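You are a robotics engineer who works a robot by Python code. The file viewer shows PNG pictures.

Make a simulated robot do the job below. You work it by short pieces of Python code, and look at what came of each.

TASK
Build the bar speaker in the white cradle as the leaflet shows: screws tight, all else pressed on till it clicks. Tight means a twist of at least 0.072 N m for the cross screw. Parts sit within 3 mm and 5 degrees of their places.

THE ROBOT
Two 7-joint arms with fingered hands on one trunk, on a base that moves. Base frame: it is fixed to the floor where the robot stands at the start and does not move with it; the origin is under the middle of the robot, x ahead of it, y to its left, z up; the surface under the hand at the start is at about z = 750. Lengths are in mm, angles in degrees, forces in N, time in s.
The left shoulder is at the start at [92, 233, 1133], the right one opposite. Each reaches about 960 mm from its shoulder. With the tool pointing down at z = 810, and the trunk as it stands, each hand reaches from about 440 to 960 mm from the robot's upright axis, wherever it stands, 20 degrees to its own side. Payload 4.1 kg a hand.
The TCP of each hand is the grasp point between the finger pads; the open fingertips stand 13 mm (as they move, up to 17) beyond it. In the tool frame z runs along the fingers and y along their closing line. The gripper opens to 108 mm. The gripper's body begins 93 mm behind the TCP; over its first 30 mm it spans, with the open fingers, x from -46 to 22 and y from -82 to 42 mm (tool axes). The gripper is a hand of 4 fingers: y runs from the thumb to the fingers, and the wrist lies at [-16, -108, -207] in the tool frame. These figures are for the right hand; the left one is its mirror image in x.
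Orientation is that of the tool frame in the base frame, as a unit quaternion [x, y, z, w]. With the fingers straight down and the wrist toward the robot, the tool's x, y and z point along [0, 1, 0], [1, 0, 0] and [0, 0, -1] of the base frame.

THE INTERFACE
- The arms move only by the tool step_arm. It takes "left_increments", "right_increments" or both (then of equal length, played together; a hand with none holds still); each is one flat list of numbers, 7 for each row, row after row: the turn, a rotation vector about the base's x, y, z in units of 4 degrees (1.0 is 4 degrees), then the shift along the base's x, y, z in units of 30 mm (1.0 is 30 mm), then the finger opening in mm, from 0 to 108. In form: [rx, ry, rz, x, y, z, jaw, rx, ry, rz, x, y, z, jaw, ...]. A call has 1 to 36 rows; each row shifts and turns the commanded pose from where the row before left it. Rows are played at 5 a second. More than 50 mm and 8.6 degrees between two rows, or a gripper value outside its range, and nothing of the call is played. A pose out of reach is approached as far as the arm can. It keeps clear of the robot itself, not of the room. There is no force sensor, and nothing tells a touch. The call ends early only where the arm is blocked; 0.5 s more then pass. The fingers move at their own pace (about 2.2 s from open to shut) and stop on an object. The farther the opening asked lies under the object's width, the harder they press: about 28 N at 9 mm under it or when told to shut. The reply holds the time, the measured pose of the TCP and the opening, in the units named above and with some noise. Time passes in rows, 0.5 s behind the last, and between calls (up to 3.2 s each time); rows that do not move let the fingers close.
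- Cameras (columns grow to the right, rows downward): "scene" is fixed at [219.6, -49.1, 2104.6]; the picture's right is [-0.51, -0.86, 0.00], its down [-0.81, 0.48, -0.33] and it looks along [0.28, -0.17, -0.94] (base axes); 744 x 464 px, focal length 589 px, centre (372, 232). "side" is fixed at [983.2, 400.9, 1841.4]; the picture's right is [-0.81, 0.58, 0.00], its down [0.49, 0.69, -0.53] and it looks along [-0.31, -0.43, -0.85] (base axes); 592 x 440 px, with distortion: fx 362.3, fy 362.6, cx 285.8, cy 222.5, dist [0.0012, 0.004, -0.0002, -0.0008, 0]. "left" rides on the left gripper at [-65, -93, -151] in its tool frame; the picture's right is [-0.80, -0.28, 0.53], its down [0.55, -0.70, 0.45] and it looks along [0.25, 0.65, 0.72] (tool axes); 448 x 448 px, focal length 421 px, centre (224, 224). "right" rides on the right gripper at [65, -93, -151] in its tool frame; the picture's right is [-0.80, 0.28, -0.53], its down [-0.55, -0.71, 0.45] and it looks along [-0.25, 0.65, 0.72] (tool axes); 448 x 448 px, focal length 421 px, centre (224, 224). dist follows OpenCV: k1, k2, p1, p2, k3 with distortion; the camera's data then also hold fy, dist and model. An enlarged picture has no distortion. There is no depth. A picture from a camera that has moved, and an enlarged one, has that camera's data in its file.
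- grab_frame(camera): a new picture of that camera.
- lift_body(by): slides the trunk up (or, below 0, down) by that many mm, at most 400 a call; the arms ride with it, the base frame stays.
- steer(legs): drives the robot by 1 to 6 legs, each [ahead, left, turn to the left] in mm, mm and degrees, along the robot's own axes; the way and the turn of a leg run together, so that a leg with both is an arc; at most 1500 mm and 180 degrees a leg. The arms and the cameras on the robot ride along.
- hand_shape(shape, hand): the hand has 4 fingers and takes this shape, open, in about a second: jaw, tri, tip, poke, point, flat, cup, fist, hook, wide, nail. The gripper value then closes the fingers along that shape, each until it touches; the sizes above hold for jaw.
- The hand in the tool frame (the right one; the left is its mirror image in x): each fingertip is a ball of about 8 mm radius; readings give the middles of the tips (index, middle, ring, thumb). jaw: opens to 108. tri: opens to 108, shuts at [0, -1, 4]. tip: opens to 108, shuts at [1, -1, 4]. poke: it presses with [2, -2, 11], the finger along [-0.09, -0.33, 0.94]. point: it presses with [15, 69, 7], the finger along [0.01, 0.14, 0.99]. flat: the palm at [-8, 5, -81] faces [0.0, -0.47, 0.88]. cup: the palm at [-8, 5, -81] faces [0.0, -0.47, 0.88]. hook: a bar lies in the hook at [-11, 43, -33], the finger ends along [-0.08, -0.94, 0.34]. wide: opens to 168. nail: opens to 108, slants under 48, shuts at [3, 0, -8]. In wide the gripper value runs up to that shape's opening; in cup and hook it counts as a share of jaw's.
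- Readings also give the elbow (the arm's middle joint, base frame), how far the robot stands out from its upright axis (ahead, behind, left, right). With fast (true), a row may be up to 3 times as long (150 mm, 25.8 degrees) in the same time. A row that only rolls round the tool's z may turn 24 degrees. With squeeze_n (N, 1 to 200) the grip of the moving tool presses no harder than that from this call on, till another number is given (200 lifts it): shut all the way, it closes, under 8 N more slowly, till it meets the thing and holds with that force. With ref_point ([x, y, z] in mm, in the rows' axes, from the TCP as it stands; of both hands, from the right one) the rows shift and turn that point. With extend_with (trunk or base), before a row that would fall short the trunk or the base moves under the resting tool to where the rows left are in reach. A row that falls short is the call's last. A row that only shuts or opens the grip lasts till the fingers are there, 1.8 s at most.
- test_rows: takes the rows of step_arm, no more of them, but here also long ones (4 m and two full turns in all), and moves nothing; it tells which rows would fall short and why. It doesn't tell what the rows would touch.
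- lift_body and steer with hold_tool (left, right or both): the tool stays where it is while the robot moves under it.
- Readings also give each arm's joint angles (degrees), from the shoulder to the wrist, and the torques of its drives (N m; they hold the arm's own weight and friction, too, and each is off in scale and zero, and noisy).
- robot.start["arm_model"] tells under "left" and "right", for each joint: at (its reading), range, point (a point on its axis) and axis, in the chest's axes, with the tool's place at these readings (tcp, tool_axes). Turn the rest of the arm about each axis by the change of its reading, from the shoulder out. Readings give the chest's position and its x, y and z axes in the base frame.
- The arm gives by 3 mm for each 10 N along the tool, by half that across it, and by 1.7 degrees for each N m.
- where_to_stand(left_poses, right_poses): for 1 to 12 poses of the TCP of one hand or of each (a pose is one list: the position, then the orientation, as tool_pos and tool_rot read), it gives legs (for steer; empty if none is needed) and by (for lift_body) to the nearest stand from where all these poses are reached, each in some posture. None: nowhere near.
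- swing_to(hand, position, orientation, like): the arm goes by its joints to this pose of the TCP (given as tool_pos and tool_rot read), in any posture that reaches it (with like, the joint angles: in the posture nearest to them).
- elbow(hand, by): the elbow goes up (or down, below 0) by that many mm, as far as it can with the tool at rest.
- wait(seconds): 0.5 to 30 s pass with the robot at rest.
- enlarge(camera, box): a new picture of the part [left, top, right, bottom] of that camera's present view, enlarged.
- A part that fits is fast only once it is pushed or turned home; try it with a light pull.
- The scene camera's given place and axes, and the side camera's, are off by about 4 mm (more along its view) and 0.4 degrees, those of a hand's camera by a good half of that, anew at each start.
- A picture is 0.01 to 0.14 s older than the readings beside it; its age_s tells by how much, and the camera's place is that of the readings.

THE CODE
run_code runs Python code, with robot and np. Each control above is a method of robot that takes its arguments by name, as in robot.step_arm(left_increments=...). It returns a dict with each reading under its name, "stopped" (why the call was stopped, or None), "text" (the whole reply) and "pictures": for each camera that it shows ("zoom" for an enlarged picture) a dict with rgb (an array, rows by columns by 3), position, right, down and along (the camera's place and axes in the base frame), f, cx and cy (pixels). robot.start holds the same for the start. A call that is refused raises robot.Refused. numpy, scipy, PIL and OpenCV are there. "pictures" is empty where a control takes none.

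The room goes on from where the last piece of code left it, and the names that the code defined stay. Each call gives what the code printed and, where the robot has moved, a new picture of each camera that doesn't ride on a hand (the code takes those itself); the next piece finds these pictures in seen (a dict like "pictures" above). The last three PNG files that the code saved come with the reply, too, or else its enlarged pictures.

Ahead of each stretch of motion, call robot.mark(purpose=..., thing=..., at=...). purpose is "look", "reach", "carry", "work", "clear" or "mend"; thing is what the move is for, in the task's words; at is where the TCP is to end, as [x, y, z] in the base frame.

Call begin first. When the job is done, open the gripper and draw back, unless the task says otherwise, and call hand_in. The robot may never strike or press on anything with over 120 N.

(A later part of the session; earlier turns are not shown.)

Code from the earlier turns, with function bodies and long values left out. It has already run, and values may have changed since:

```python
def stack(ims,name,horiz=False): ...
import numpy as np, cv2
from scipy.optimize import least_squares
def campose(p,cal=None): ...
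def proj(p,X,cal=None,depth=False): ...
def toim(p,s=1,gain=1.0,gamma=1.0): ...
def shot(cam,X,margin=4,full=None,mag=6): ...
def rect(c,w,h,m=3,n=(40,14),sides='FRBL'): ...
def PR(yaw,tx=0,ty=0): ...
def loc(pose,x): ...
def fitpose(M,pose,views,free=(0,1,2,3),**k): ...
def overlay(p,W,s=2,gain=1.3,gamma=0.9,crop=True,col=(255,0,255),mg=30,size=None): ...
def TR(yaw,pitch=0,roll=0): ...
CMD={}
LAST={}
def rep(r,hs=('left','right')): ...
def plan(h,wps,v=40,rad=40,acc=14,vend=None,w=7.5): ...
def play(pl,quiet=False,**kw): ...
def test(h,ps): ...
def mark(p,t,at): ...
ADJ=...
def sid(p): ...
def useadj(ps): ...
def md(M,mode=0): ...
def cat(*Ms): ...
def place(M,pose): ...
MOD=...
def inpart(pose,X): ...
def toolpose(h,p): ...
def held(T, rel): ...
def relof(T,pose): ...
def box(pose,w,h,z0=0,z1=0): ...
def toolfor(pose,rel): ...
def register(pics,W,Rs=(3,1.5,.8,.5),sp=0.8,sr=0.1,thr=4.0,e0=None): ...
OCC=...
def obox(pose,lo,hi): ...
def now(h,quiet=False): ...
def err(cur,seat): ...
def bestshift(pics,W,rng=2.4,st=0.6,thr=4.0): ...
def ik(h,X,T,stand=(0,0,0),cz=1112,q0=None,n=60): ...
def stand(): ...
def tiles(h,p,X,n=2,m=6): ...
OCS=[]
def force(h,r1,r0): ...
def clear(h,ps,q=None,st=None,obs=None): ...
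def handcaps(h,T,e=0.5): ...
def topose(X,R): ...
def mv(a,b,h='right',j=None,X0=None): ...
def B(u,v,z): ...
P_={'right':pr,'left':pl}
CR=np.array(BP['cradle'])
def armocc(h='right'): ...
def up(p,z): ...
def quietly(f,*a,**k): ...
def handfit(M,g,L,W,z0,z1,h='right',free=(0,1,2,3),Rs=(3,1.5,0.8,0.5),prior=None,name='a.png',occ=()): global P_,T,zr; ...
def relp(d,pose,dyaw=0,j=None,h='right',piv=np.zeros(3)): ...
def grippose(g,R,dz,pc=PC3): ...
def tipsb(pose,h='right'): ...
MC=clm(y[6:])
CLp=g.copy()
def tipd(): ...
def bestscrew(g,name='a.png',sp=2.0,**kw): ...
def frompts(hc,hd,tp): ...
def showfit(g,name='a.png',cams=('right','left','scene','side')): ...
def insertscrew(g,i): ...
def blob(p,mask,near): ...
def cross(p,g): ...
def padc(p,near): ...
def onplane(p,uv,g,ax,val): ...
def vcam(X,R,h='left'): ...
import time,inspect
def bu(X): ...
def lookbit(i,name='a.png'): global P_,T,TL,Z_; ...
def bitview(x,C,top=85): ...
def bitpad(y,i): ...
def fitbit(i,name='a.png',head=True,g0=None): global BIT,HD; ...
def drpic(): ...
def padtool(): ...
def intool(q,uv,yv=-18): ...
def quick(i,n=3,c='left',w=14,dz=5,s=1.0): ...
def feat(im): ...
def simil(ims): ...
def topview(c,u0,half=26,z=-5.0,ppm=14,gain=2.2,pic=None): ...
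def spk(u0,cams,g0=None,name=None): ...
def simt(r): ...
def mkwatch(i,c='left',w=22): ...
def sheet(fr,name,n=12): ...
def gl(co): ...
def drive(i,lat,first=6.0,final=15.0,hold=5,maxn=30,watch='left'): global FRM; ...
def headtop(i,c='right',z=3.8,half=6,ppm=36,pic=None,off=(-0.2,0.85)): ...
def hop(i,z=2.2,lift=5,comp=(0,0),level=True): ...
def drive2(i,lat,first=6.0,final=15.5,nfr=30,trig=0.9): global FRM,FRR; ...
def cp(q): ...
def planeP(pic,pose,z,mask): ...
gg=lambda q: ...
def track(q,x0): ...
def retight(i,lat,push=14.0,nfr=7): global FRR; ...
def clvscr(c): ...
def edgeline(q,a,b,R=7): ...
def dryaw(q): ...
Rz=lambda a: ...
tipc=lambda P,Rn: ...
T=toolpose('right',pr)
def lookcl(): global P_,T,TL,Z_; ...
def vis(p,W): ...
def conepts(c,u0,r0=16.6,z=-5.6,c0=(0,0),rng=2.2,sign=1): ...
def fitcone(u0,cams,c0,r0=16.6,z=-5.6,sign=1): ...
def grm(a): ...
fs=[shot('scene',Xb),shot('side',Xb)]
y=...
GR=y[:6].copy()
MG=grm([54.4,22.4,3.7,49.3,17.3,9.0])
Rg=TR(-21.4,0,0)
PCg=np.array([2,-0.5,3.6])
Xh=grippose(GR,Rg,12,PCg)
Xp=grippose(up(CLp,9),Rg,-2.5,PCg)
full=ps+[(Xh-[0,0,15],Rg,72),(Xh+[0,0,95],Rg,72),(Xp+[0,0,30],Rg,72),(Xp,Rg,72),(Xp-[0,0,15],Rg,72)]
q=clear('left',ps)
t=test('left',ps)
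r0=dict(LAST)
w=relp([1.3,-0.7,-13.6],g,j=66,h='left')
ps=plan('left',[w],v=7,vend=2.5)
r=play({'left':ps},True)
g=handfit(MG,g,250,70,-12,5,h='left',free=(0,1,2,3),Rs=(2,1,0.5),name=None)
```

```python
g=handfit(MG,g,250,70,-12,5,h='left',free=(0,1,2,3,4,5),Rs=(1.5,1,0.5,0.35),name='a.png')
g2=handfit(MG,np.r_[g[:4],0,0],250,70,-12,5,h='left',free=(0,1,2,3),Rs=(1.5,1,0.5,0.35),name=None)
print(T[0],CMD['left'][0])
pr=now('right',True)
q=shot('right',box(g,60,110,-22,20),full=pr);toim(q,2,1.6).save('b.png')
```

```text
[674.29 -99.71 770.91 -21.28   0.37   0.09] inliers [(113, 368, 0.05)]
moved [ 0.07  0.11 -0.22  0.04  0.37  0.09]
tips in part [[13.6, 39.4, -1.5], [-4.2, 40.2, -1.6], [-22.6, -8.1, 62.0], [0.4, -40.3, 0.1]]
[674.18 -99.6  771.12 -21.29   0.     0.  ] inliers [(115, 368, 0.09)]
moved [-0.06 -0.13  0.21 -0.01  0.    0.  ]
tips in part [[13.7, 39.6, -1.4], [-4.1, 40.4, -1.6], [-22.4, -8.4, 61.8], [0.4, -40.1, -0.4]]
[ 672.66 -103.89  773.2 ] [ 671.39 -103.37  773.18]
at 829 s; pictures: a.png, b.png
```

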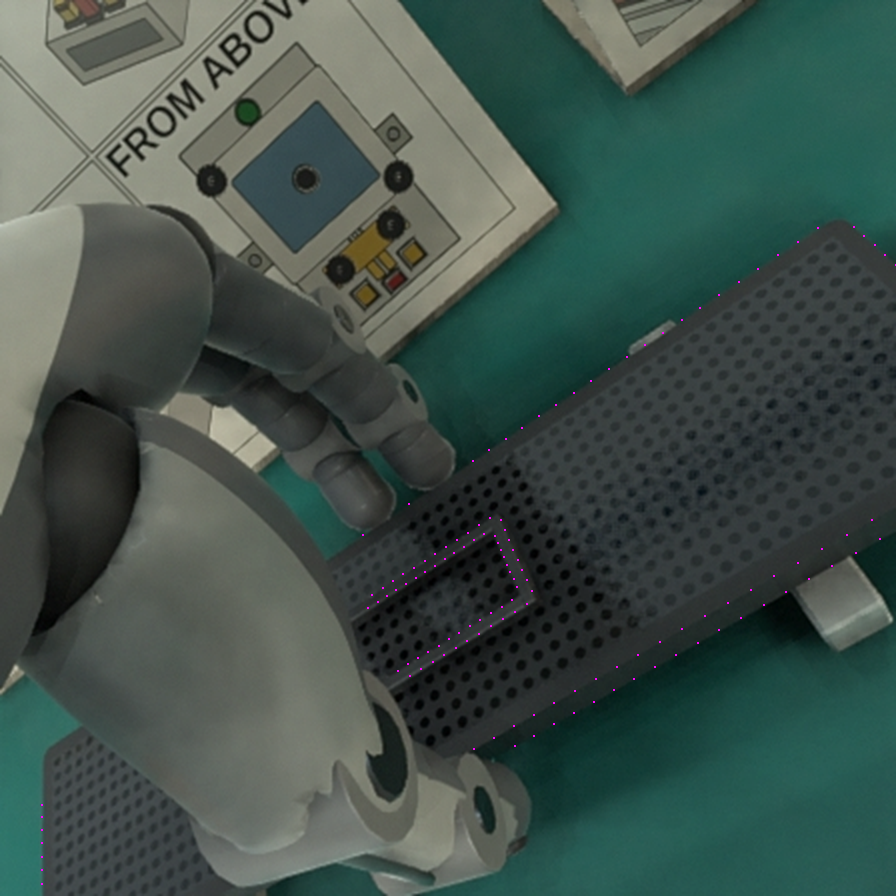

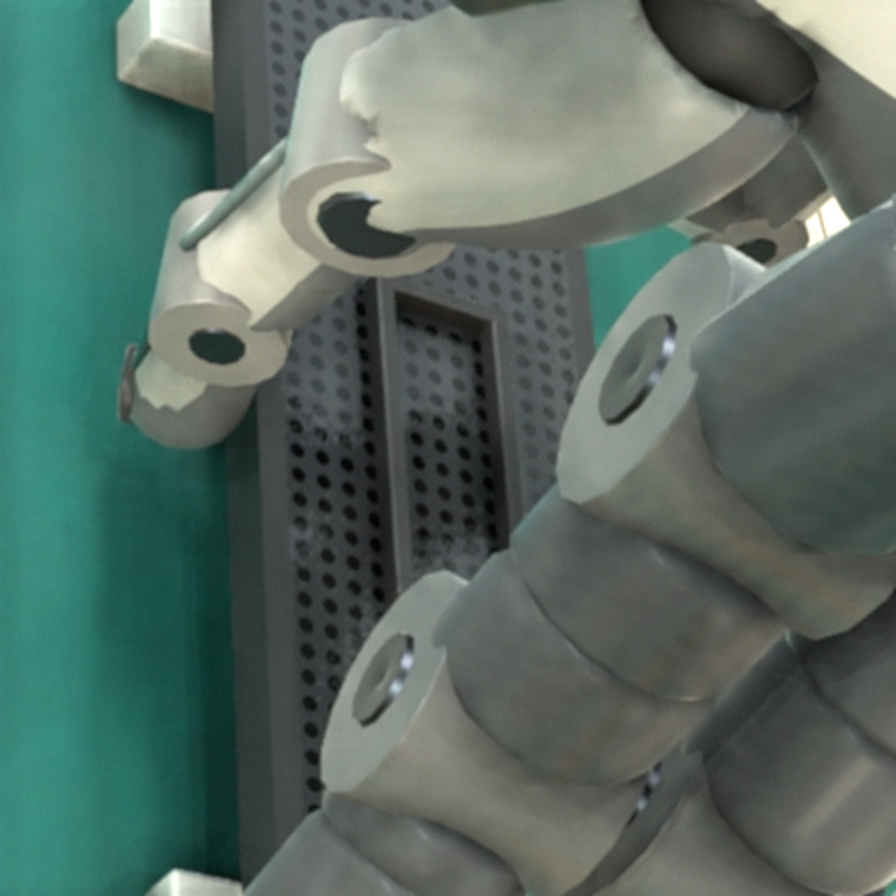

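```python
w=relp([0,-0.3,-2.7],g2,h='left')
r=play({'left':[w]+[(w[0],w[1],35)]*3},True,squeeze_n=10);print(force('left',LAST,r0),LAST['left_fingertips'])
g1=handfit(MG,g2,250,70,-12,5,h='left',free=(0,1,2,3),Rs=(2,1,0.5),name=None);relg=relof(T,g1);t0=LAST['t']
X,R,J=CMD['left']
mark('carry','grille',Xp)
ps=plan('left',[(X+[0,0,35],R,J)],v=14,vend=10)
r=play({'left':ps},True)
g=handfit(MG,held(toolpose('left',now('left',True)),relg),250,70,-12,5,h='left',free=range(6),Rs=(2,1,0.5));print(LAST['t']-t0,LAST['left_fingertips'])
pr=now('right',True)
q=shot('right',box(g,250,80,-22,20),full=pr);toim(q,2,1.6).save('b.png')
```

```text
[-0.44 -2.43  2.26] [[-10.2, 35.0, 4.6], [10.3, 35.5, 3.3], [27.3, -5.7, -69.3], [3.5, -36.3, 3.6]]
[673.58 -97.79 770.15 -21.73   0.     0.  ] inliers [(77, 368, 0.05)]
moved [-1.47 -1.22 -0.97 -0.44  0.    0.  ]
tips in part [[17.3, 35.4, -5.4], [-3.2, 35.8, -4.1], [-20.3, -5.5, 68.4], [3.7, -36.0, -4.5]]
[674.27 -96.36 804.6  -22.     0.13  -1.34] inliers [(85, 368, 0.05)]
moved [-0.38  0.72 -1.51 -0.31  0.13 -1.34]
tips in part [[17.4, 34.7, -4.4], [-3.1, 35.1, -2.7], [-18.1, -5.0, 71.7], [4.0, -36.6, -1.9]]
1.099999999999909 [[-10.2, 35.0, 4.6], [10.3, 35.5, 3.3], [27.1, -4.6, -70.7], [3.7, -36.2, 2.5]]
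at 832 s; pictures: scene, side, a.png, b.png
```

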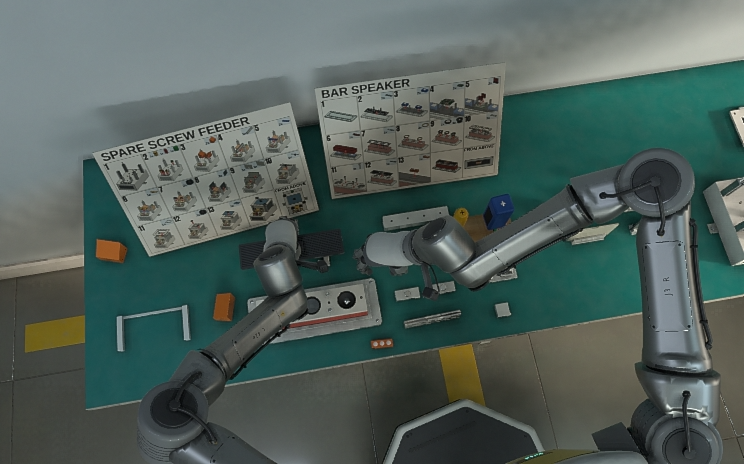

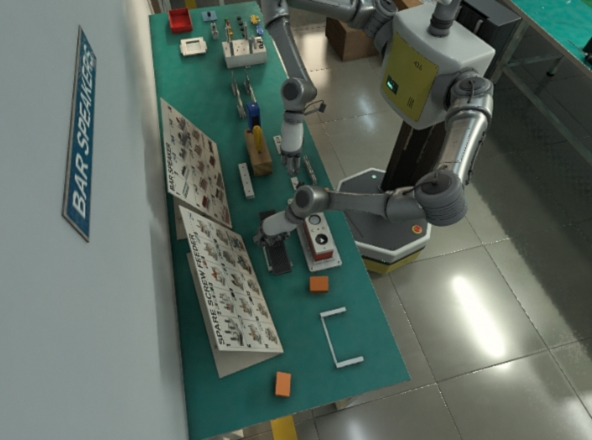

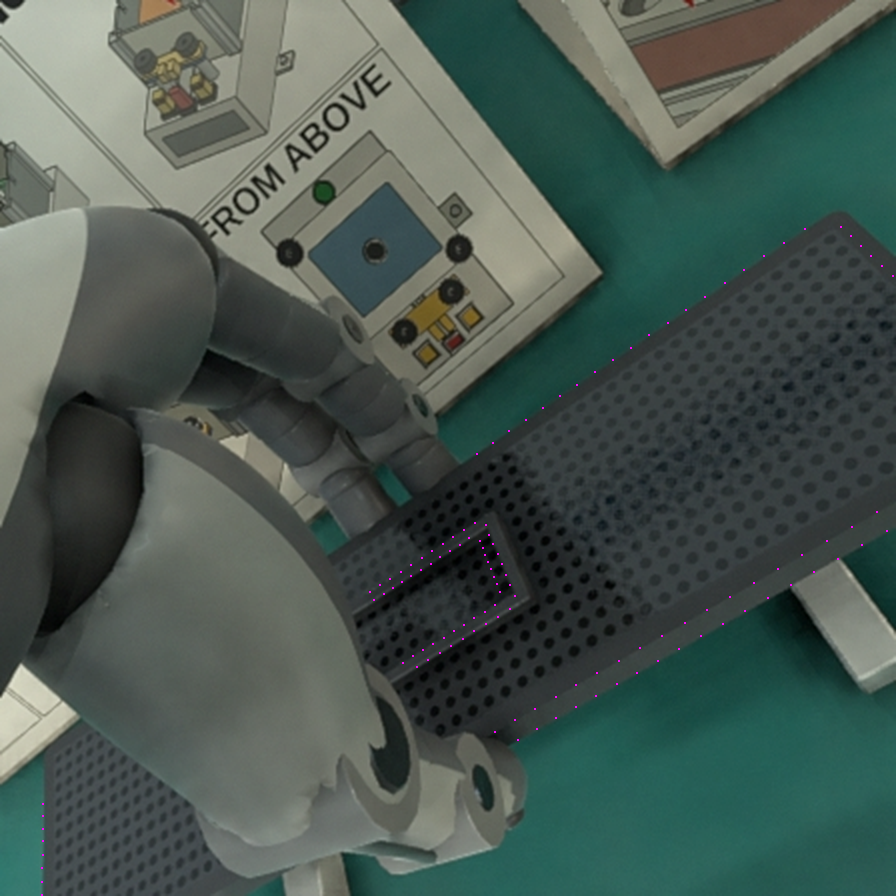

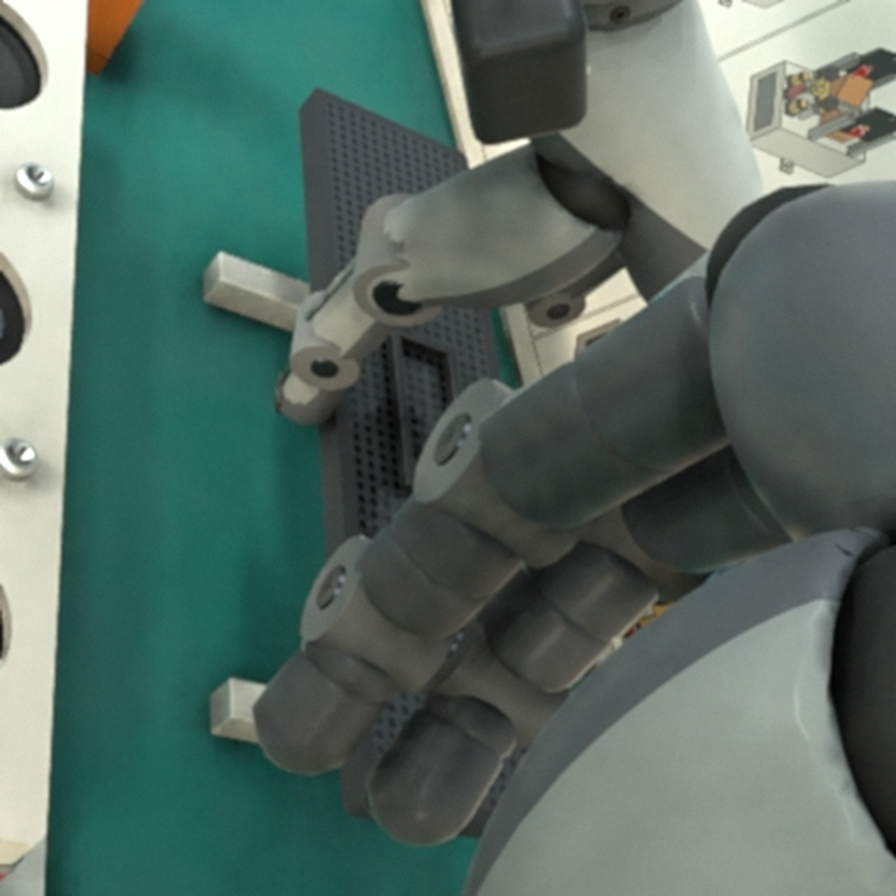

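```python
def dots(q,pose,ppm=8,lim=(116,26.5)):
    au=np.arange(-120,120,1/ppm)+0.5/ppm;av=np.arange(-30,30,1/ppm)+0.5/ppm;U_,V_=np.meshgrid(au,av)
    P=loc(pose,np.c_[U_.ravel(),V_.ravel(),np.zeros(U_.size)]);uv=proj(q,P).reshape(*U_.shape,2).astype(np.float32)-0.5
    h,w=q['rgb'].shape[:2];ok=(uv[...,0]>3)&(uv[...,0]<w-4)&(uv[...,1]>3)&(uv[...,1]<h-4)
    im=np.log(cv2.remap(q['rgb'].astype(np.float32).mean(2),uv[...,0],uv[...,1],cv2.INTER_LINEAR)+6)
    d=cv2.GaussianBlur(im,(0,0),1.5*ppm)-cv2.GaussianBlur(im,(0,0),0.65*ppm);ok=cv2.erode(ok.astype(np.uint8),np.ones((3*ppm,3*ppm)))>0
    mx=(d==cv2.dilate(d,np.ones((int(2.5*ppm),int(2.5*ppm)))))&(d>0.025)&ok;j,i=np.nonzero(mx);o=[]
    for a,b in zip(j,i):
        if 1<a<d.shape[0]-2 and 1<b<d.shape[1]-2:
            hu=d[a,b-1]-2*d[a,b]+d[a,b+1];hv=d[a-1,b]-2*d[a,b]+d[a+1,b]
            if hu<0 and hv<0 and 0.55<hu/hv<1.8:o.append((au[b]-0.5*(d[a,b+1]-d[a,b-1])/hu/ppm,av[a]-0.5*(d[a+1,b]-d[a-1,b])/hv/ppm))
    o=np.array(o).reshape(-1,2);o=o[(np.abs(o[:,0])<lim[0])&(np.abs(o[:,1])<lim[1])&~((np.abs(o[:,0])<30)&(np.abs(o[:,1])<14.5))]
    if len(o)==0:return o,o
    W=loc(pose,np.c_[o,np.zeros(len(o))]);k=vis(q,W);return o[k],proj(q,W[k])
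OCS[:]=[];OCC[:]=[]
o,_=dots(fs[0],GR);print(len(o),o.min(0),o.max(0))
for ax in(0,1):
    ps_=np.arange(3.7,4.5,0.001);sc=[abs(np.exp(2j*np.pi*o[:,ax]/p).mean()) for p in ps_];p=ps_[np.argmax(sc)];print(p,max(sc),np.angle(np.exp(2j*np.pi*o[:,ax]/p).mean())/2/np.pi*p)
```

```text
653 [-114.08  -24.03] [113.98  24.21]
3.9989999999999672 0.9991202736753526 1.949555120901975
4.001999999999967 0.9972776046953031 0.09699847335749373
at 832 s; pictures: none, as the robot has not moved
```

```python
def dotfit(g,pics,free=range(6),it=3,verbose=True):
    g=np.array(g,float);free=list(free)
    for k in range(it):
        D=[]
        for q in pics:
            o,uv=dots(q,g,lim=(119,29))
            if len(o):
                ph=np.angle(np.exp(2j*np.pi*(o-[2,0])/4).mean(0))/2/np.pi*4 if k==0 else np.zeros(2)
                L=np.round((o-ph-[2,0])/4)*4+[2,0];ok=np.hypot(*(o-ph-L).T)<(1.3 if k==0 else 0.5);D.append((q,L[ok],uv[ok]))
        def f(x):
            p=g.copy();p[free]=x;return np.concatenate([((proj(q,loc(p,np.c_[L,np.zeros(len(L))]))-uv)*np.linalg.norm(campose(q)[0]-g[:3])/q['f']).ravel() for q,L,uv in D if len(L)])
        s=least_squares(f,g[free],loss='cauchy',f_scale=0.15);g[free]=s.x
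    La=np.vstack([d[1] for d in D]);cu=[int((La[:,0]==a).sum()) for a in(-118,-114,114,118)];cv=[int((La[:,1]==a).sum()) for a in(-28,-24,24,28)]
    if verbose:print('dots',len(La),'res',np.median(np.abs(s.fun)).round(3),'cols -118,-114,114,118',cu,'rows -28,-24,24,28',cv)
    return g
def ingrip(g0,name='a.png'):
    global T,P_
    p=now('left',True);P_={'left':p};T=toolpose('left',p);z=tiles('left',p,box(g0,245,66,-9,5),3);OCS[:]=handcaps('left',T,1);OCC[:]=[]
    g=dotfit(g0,z);OCS[:]=[];print('moved',err(g,np.array(g0)),'tips',tipsb(g,'left').round(1).tolist())
    if name:overlay(shot('left',box(g,250,70,-12,5),full=p),place(MG,g),s=2,crop=False,gain=1.8).save(name)
    return g
g=ingrip(np.r_[loc(g,[2.2,0,0]),g[3:]])
```

```text
dots 431 res 0.021 cols -118,-114,114,118 [0, 5, 5, 0] rows -28,-24,24,28 [0, 34, 33, 0]
moved [ 0.8  -0.41  1.24  0.22 -0.02 -0.74] tips [[14.6, 35.1, -5.4], [-5.9, 35.5, -3.9], [-21.8, -4.7, 70.3], [0.9, -36.2, -3.2]]
at 832 s; pictures: a.png
```

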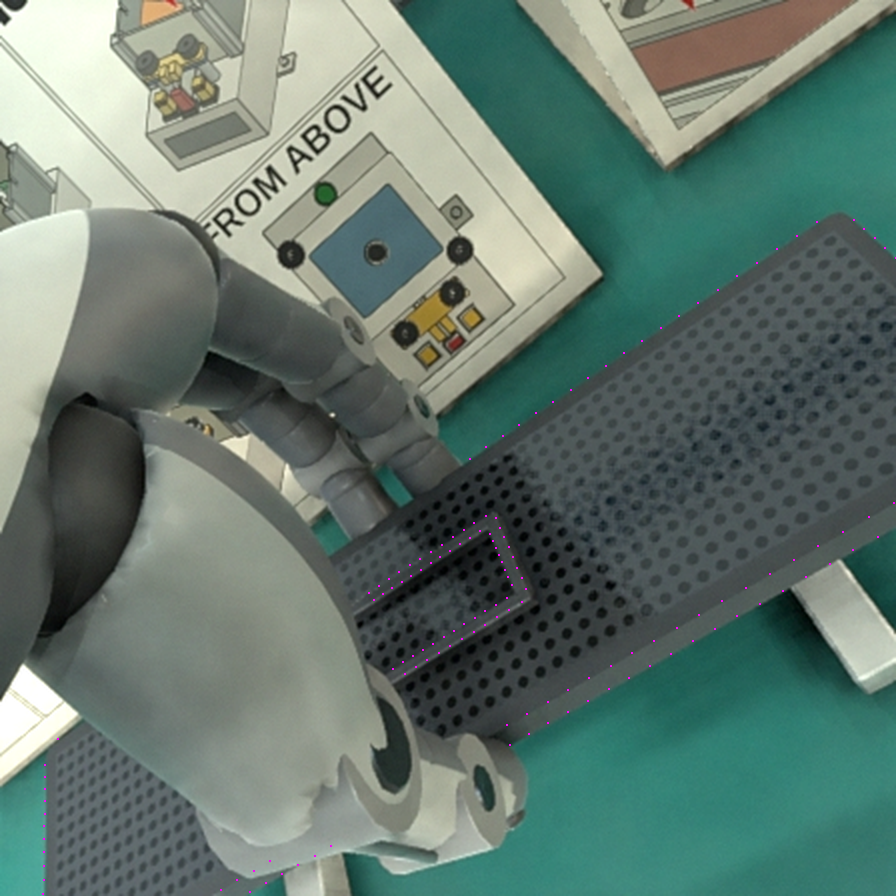

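```python
print(g);relg=relof(T,g);TLg=T;gI=g.copy()
pr=now('right',True);TRt=toolpose('right',pr);Xb=box(CR,305,115,-16,66)
zr=tiles('right',pr,Xb,3);fs=[shot('scene',Xb),shot('side',Xb)]
def occs(c): return handcaps('left',TLg,1)+armocc('left')[1:4]+handcaps('right',TRt,1)+(armocc('right')[1:4] if c!='right' else [])
Wr=place(MOD['cradle'],CR);OCC[:]=[obox(CLp,(-121,-31,-62),(121,31,-0.5))]
for c,pics in (('right',zr),('scene',[fs[0]]),('side',[fs[1]])):
    OCS[:]=occs(c);e=register(pics,Wr,e0=bestshift(pics,Wr,rng=3.6,st=0.6),Rs=(1.0,0.6,0.4),sp=1.5)
OCC[:]=[];OCS[:]=occs('right')
xs=[]
for vs_ in ([zr],[fs[0]],[fs[1]]):
    x=fitpose(MC,CLp,vs_,(0,1,3),Rs=(2,1,0.6,0.4),verbose=False);print(inpart(CR,x[:3]).round(2),round(x[3]-CR[3],2))
x=fitpose(MC,CLp,[zr,fs[0],fs[1]],(0,1,2,3),Rs=(2,1,0.6,0.4),verbose=False);print('all',inpart(CR,x[:3]).round(2),round(x[3]-CR[3],2));CL2=x
x6=fitpose(MC,CL2,[zr],range(6),Rs=(1,0.6,0.4),verbose=False);print('right 6dof',err(x6,CL2))
OCS[:]=[]
stack([overlay(q,np.vstack([Wr,place(MC,CL2)]),s=1.4,crop=False) for q in zr[:4]],'a.png',True);print(len(zr))
```

```text
[672.78 -98.96 805.9  -21.78  -0.02  -0.74]
reg [ 0.02  0.1   0.07  0.24 -1.78 -0.98] 105 / 112
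reg [ 0.    0.01  0.01  0.41 -0.24 -0.84] 80 / 108
reg [ 0.   -0.01 -0.01  0.4   0.15  0.58] 68 / 111
[ 1.26 -0.81 63.75] -0.46
[-0.1  -0.95 63.75] -0.48
[-0.13 -0.06 63.75] -0.3
all [ 0.07 -0.47 62.56] -0.48
right 6dof [-0.08  0.16 -0.12  0.03 -0.23 -0.1 ]
6
at 832 s; pictures: none, as the robot has not moved
```

```python
CLp=np.r_[CL2[:2],CLp[2],CL2[3],0,0]
OCS[:]=occs('right');OCC[:]=[];Wc=place(MC,CLp)
e=register(zr,Wc,e0=bestshift(zr,Wc,rng=3.6,st=0.6),Rs=(1.0,0.6,0.4,0.3),sp=3,sr=0.3)
OCC[:]=[obox(CLp,(-125,-35,-62),(125,35,32))]
CRr=fitpose(MOD['cradle'],CR,[zr],(0,1,2,3),Rs=(2.5,1.5,0.8,0.5),verbose=False);print(err(CRr,CR))
OCC[:]=[]
MSide=cat(md(rect((0,0,-12),240,60,5,(50,16)),1),md(rect((0,0,0),240,60,5,(50,16),'FR'),0))
CLs=fitpose(MSide,CLp,[zr],(0,1,2,3),Rs=(1.5,0.8,0.5),prior=(1,1,1,1,1,1),verbose=False);print(err(CLs,CLp));OCS[:]=[]
Gt=up(CLp,9.0)
w=toolfor(up(Gt,17),relg) ;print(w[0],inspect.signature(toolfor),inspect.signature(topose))
X,R,J=CMD['left'];wc=mv(gI,up(Gt,17),'left',X0=TLg[0])
ps=plan('left',[(B(-150,648,868),R,J),(wc[0]+[0,0,16],wc[1],J),wc],v=26,rad=18,vend=4)
for p in ps: print(inpart(Gt,held((p[0]+TLg[0]-X,p[1]@R.T@TLg[1]),relg)[:3]).round(1))
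print(test('left',ps))
```

```text
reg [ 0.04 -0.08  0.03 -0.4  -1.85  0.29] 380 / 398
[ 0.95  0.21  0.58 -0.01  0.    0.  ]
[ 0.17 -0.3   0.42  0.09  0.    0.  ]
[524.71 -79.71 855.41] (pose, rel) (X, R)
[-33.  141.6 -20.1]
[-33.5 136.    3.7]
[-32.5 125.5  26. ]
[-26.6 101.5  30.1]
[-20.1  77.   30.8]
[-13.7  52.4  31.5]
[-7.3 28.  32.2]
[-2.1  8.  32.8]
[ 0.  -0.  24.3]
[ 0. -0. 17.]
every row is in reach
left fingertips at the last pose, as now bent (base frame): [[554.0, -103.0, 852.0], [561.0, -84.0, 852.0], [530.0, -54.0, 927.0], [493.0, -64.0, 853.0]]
at 832 s; pictures: scene, side
```

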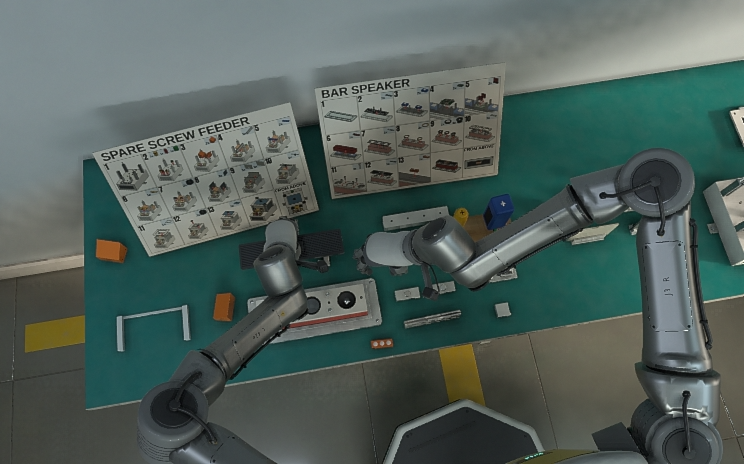

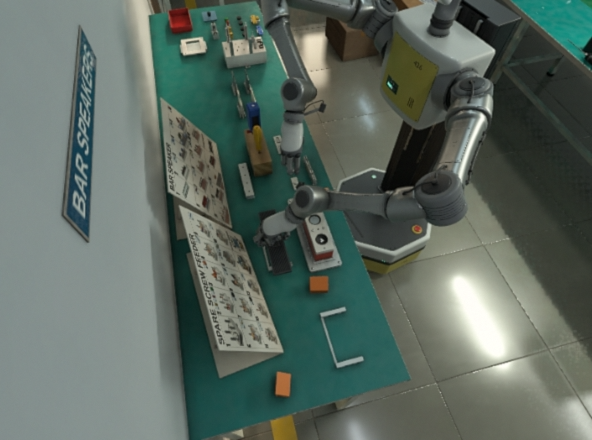

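```python
mark('carry','grille',ps[-1][0]-[0,0,17])
r=play({'left':ps},True);r0=dict(LAST)
def lookgr(name='a.png',g0=None,left=True):
    global T,TLg,TRt,relg,gI,Z_,P_
    if left:
        pl=now('left',True);T=toolpose('left',pl);gl_=quietly(ingrip,held(T,relg),None);rel2=relof(T,gl_);print('in grip moved',err(gl_,held(T,relg)).round(2)[:4],(gl_-held(T,relg))[4:].round(2));relg=rel2;TLg=T;g=gl_ if g0 is None else g0
    else:TLg=toolpose('left',now('left',True));g=g0
    pr=now('right',True);TRt=toolpose('right',pr);Xb=np.vstack([box(CR,305,115,-16,0),box(g,245,66,-9,5)]);zr=tiles('right',pr,Xb,3);pics=zr+[pr]
    OCS[:]=occs('right');OCC[:]=[obox(CLp,(-125,-35,-62),(125,35,32))];Wr=place(MOD['cradle'],CRr)
    e=register(pics,Wr,e0=bestshift(pics,Wr,rng=3.6,st=0.6),Rs=(1.0,0.6,0.4),sp=3,sr=0.1);ADJ[sid(pics[0])]=e;useadj(pics)
    OCC[:]=[obox(g,(-120,-30,-9),(120,30,0))]
    c2=fitpose(MSide,CLs,[zr],(0,1,3),Rs=(1.2,0.7,0.4),prior=(1,1,1,1,1,1),verbose=False);OCC[:]=[];print('clamp sides vs ref',err(c2,CLs)[:4])
    ge=fitpose(MG,g,[zr],(0,1,3),Rs=(3,1.5,0.8),verbose=False);gd=dotfit(ge,zr);OCS[:]=[]
    print('grille vs seat',inpart(Gt,gd[:3]).round(2),'yaw',round(gd[3]-Gt[3],2),'tilt',gd[4:].round(2),'pins',[inpart(Gt,loc(gd,[a,0,-15]))[:2].round(2)-[a,0] for a in(-39,39)])
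    Z_={'right':zr};P_={'right':pr}
    if name:
        q=shot('right',np.vstack([box(gd,245,66,-9,5),box(CLp,245,66,-14,0)]),full=pr);useadj([q]);overlay(q,np.vstack([place(MG,gd),place(MSide,c2)]),s=2.4,crop=False,gain=1.5).save(name)
    gI=gd;return gd
gd=lookgr()
stack([toim(shot(c,box(Gt,250,80,-30,26)),s_,1.6,0.9) for c,s_ in (('scene',1.3),('side',1.3))],'b.png',True)
```

```text
in grip moved [ 0.01 -0.02  0.08 -0.19] [ 0.26 -0.17]
reg [ 0.07  0.11  0.11  0.97 -1.76 -0.71] 90 / 91
clamp sides vs ref [-0.01  0.24  0.    0.07]
dots 831 res 0.017 cols -118,-114,114,118 [0, 0, 23, 0] rows -28,-24,24,28 [0, 86, 48, 0]
grille vs seat [ 0.66  0.6  16.99] yaw 0.02 tilt [-0.04 -0.31] pins [array([0.74, 0.57]), array([0.74, 0.6 ])]
at 834 s; pictures: scene, side, a.png, b.png
```

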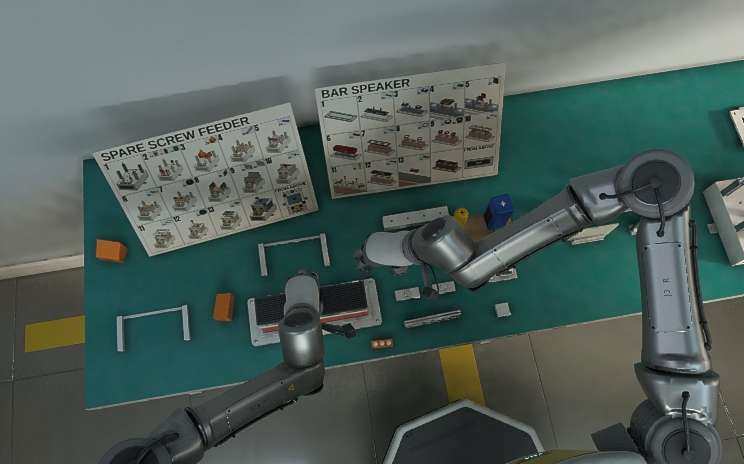

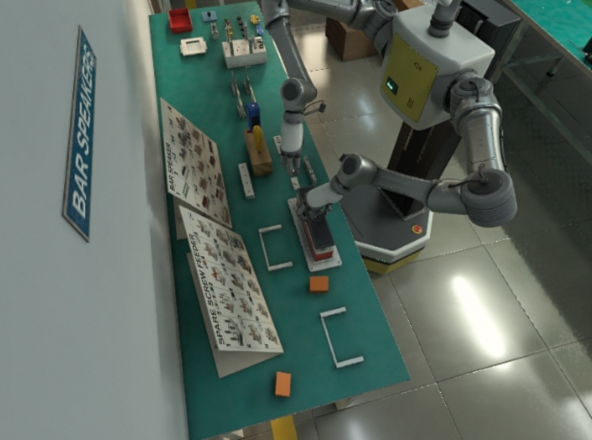

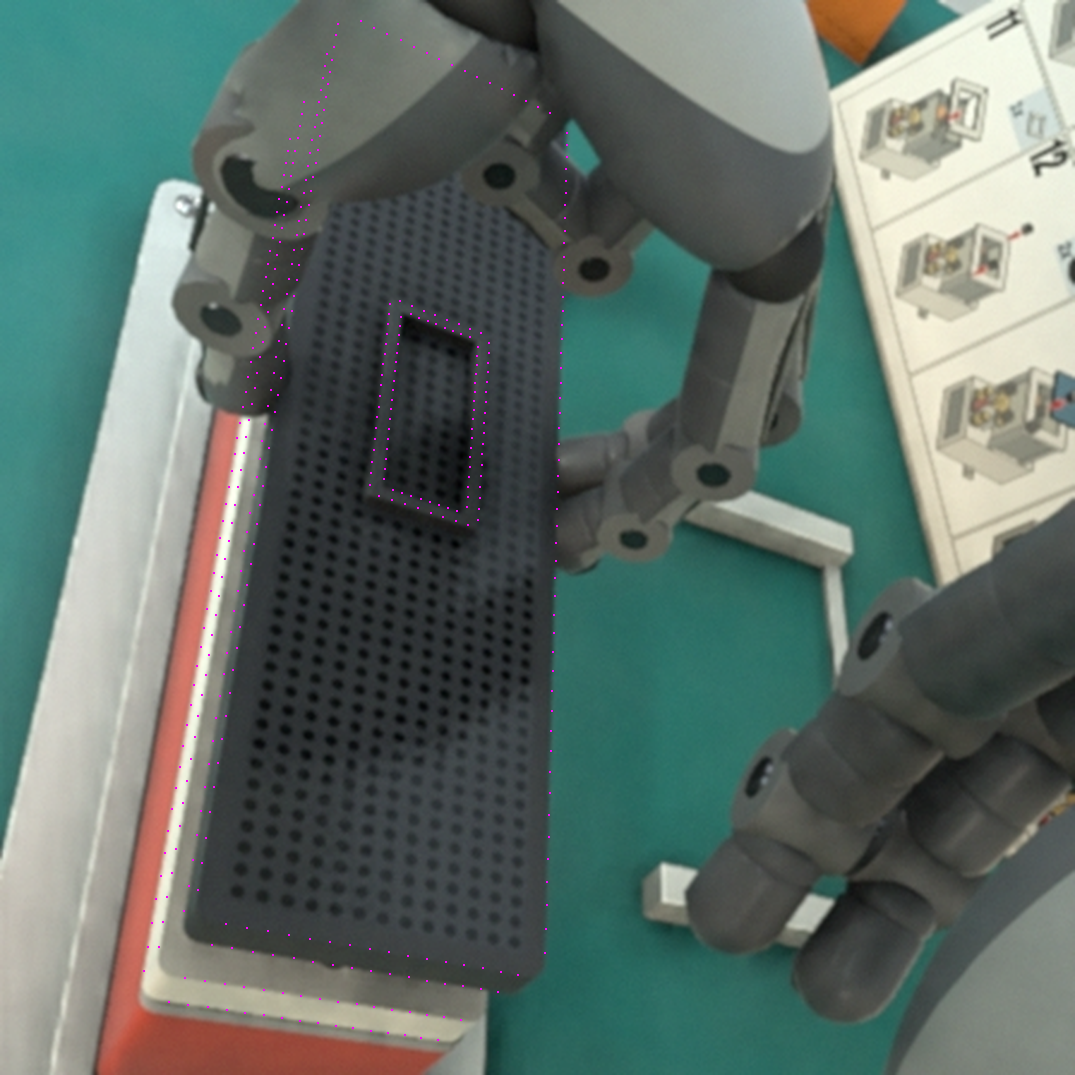

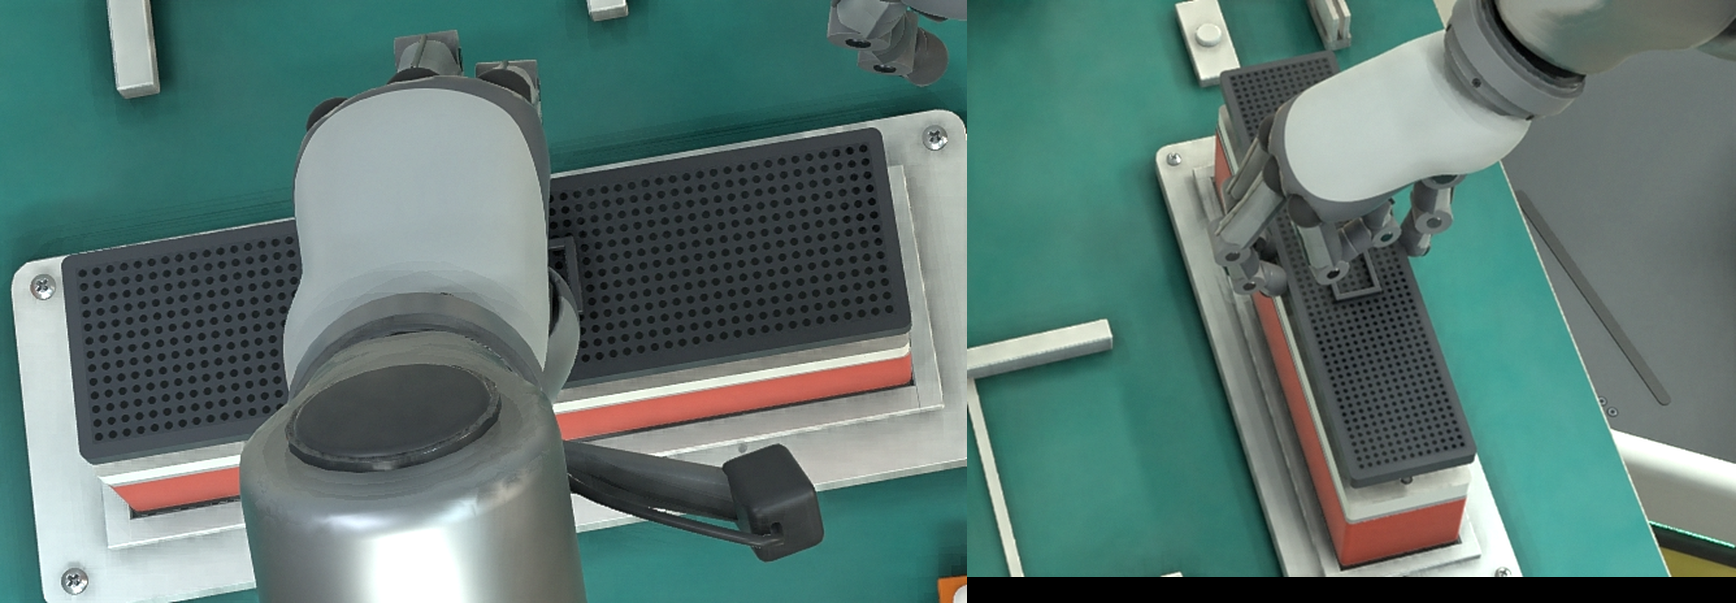

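```python
wc=mv(gd,up(Gt,10)+np.r_[PR(-21.4)@[0,0.15,0],0,0,0],'left',X0=TLg[0]);X,R,J=CMD['left']
r=play({'left':[((X+wc[0])/2+np.r_[(wc[0]-X)[:2]/2,0],wc[1],J),wc]},True);print(force('left',LAST,r0))
gd=lookgr(g0=up(Gt,10))
```

```text
[-0.53 -2.53  2.11]
in grip moved [-0.    0.01 -0.02 -0.  ] [-0.01 -0.05]
reg [ 0.06  0.11  0.12  0.95 -1.67 -0.74] 88 / 89
clamp sides vs ref [-0.02  0.23  0.    0.07]
dots 845 res 0.018 cols -118,-114,114,118 [0, 0, 24, 0] rows -28,-24,24,28 [0, 86, 48, 0]
grille vs seat [ 0.25  0.3  10.21] yaw -0.0 tilt [-0.02  0.05] pins [array([0.24, 0.29]), array([0.24, 0.29])]
at 835 s; pictures: scene, side, a.png
```

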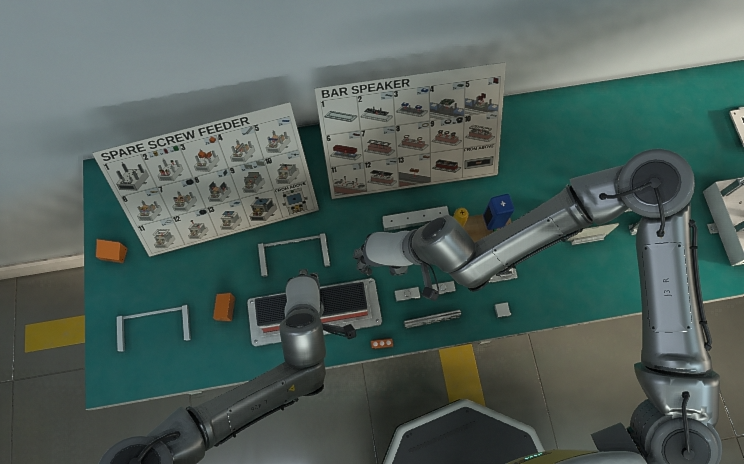

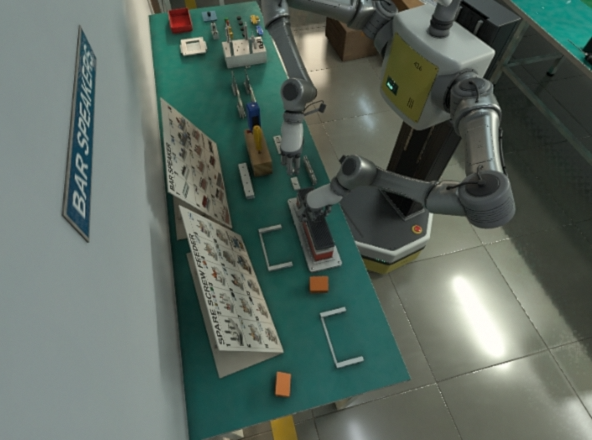

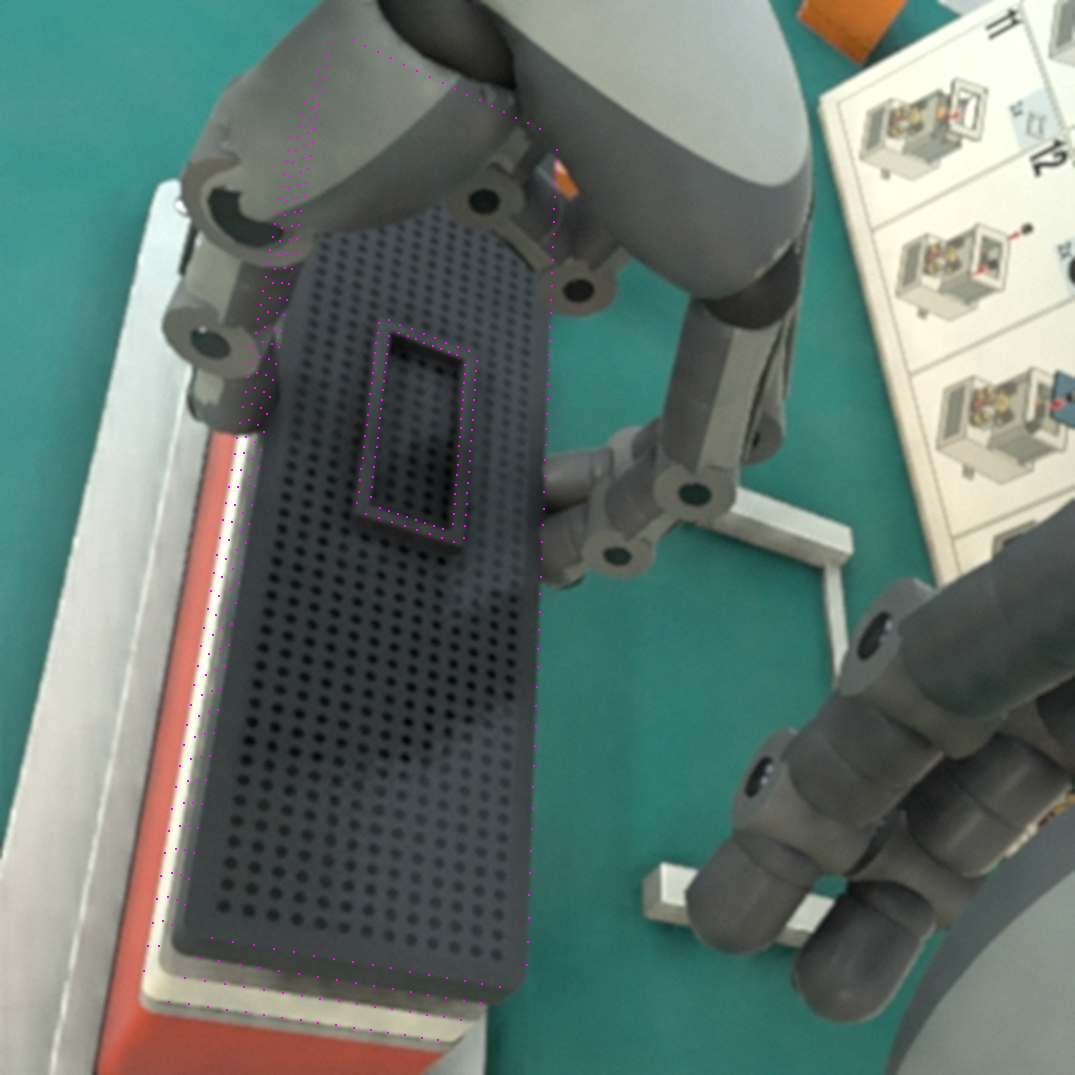

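```python
X,R,J=CMD['left'];d=PR(-21.4)@[-0.2,-0.1,0]
r=play({'left':[(X+d-[0,0,z],R,J) for z in (2.2,4.4,6.4,8.0,9.2)]},True);print(force('left',LAST,r0))
gd=lookgr(g0=up(Gt,1.5))
```

```text
[-0.19 -2.98  1.76]
in grip moved [-0.   -0.    0.01 -0.  ] [ 0.04 -0.  ]
reg [ 0.05  0.11  0.12  0.85 -1.63 -0.65] 83 / 85
clamp sides vs ref [-0.05  0.16  0.    0.06]
dots 846 res 0.019 cols -118,-114,114,118 [0, 0, 25, 0] rows -28,-24,24,28 [0, 84, 47, 0]
grille vs seat [-0.58  0.35  0.88] yaw 0.01 tilt [-0.04  0.04] pins [array([-0.58,  0.33]), array([-0.58,  0.35])]
at 837 s; pictures: scene, side, a.png
```

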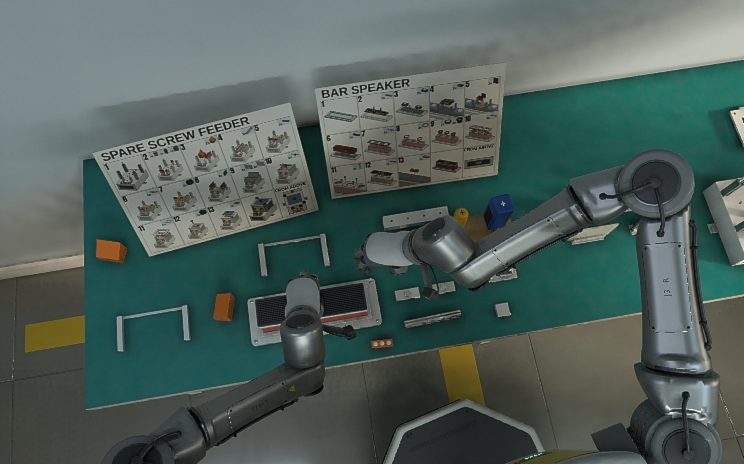

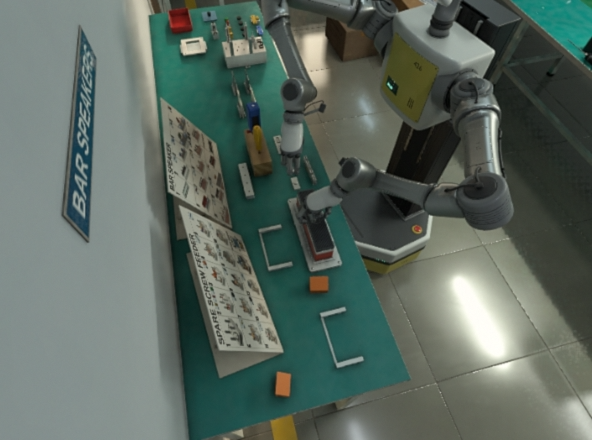

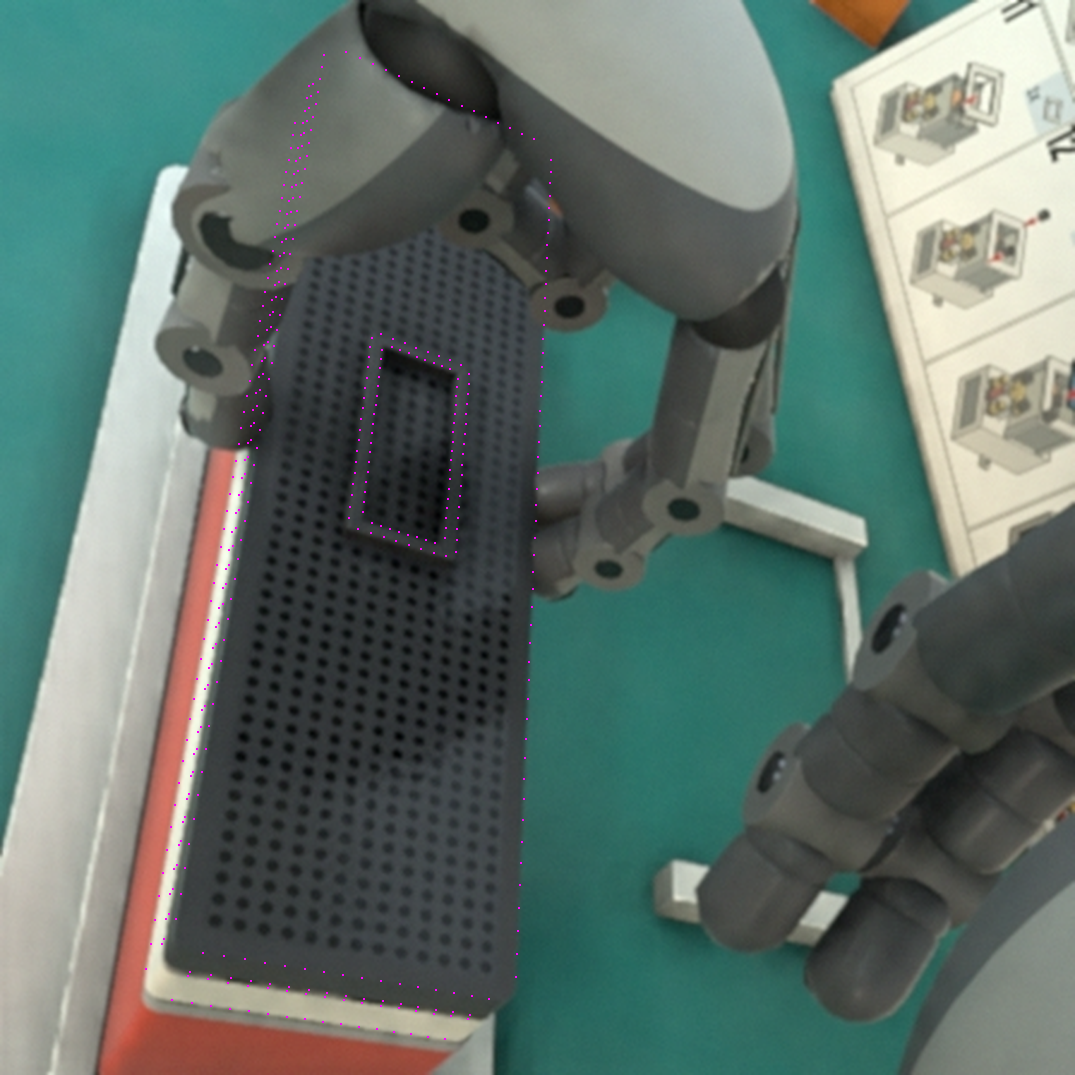

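```python
X,R,J=CMD['left'];d=PR(-21.4)@[0.6,-0.15,0];r1=dict(LAST)
mark('work','grille',X-[0,0,1])
r=play({'left':[(X+d-[0,0,z],R,J) for z in (1,2,3)]},True);print(force('left',LAST,r1))
gd=lookgr(g0=up(Gt,0))
```

```text
[-0.24 -1.1  -5.93]
in grip moved [ 1.65  3.4  -1.33 -1.11] [-0.43 -0.02]
reg [ 0.05  0.11  0.12  0.85 -1.69 -0.77] 85 / 87
clamp sides vs ref [-0.02 -0.02  0.    0.15]
dots 812 res 0.017 cols -118,-114,114,118 [0, 0, 24, 0] rows -28,-24,24,28 [0, 78, 45, 0]
grille vs seat [-0.95  0.56  0.3 ] yaw -0.94 tilt [-0.1 -0. ] pins [array([-0.95,  1.18]), array([-0.96, -0.1 ])]
at 838 s; pictures: scene, side, a.png
```

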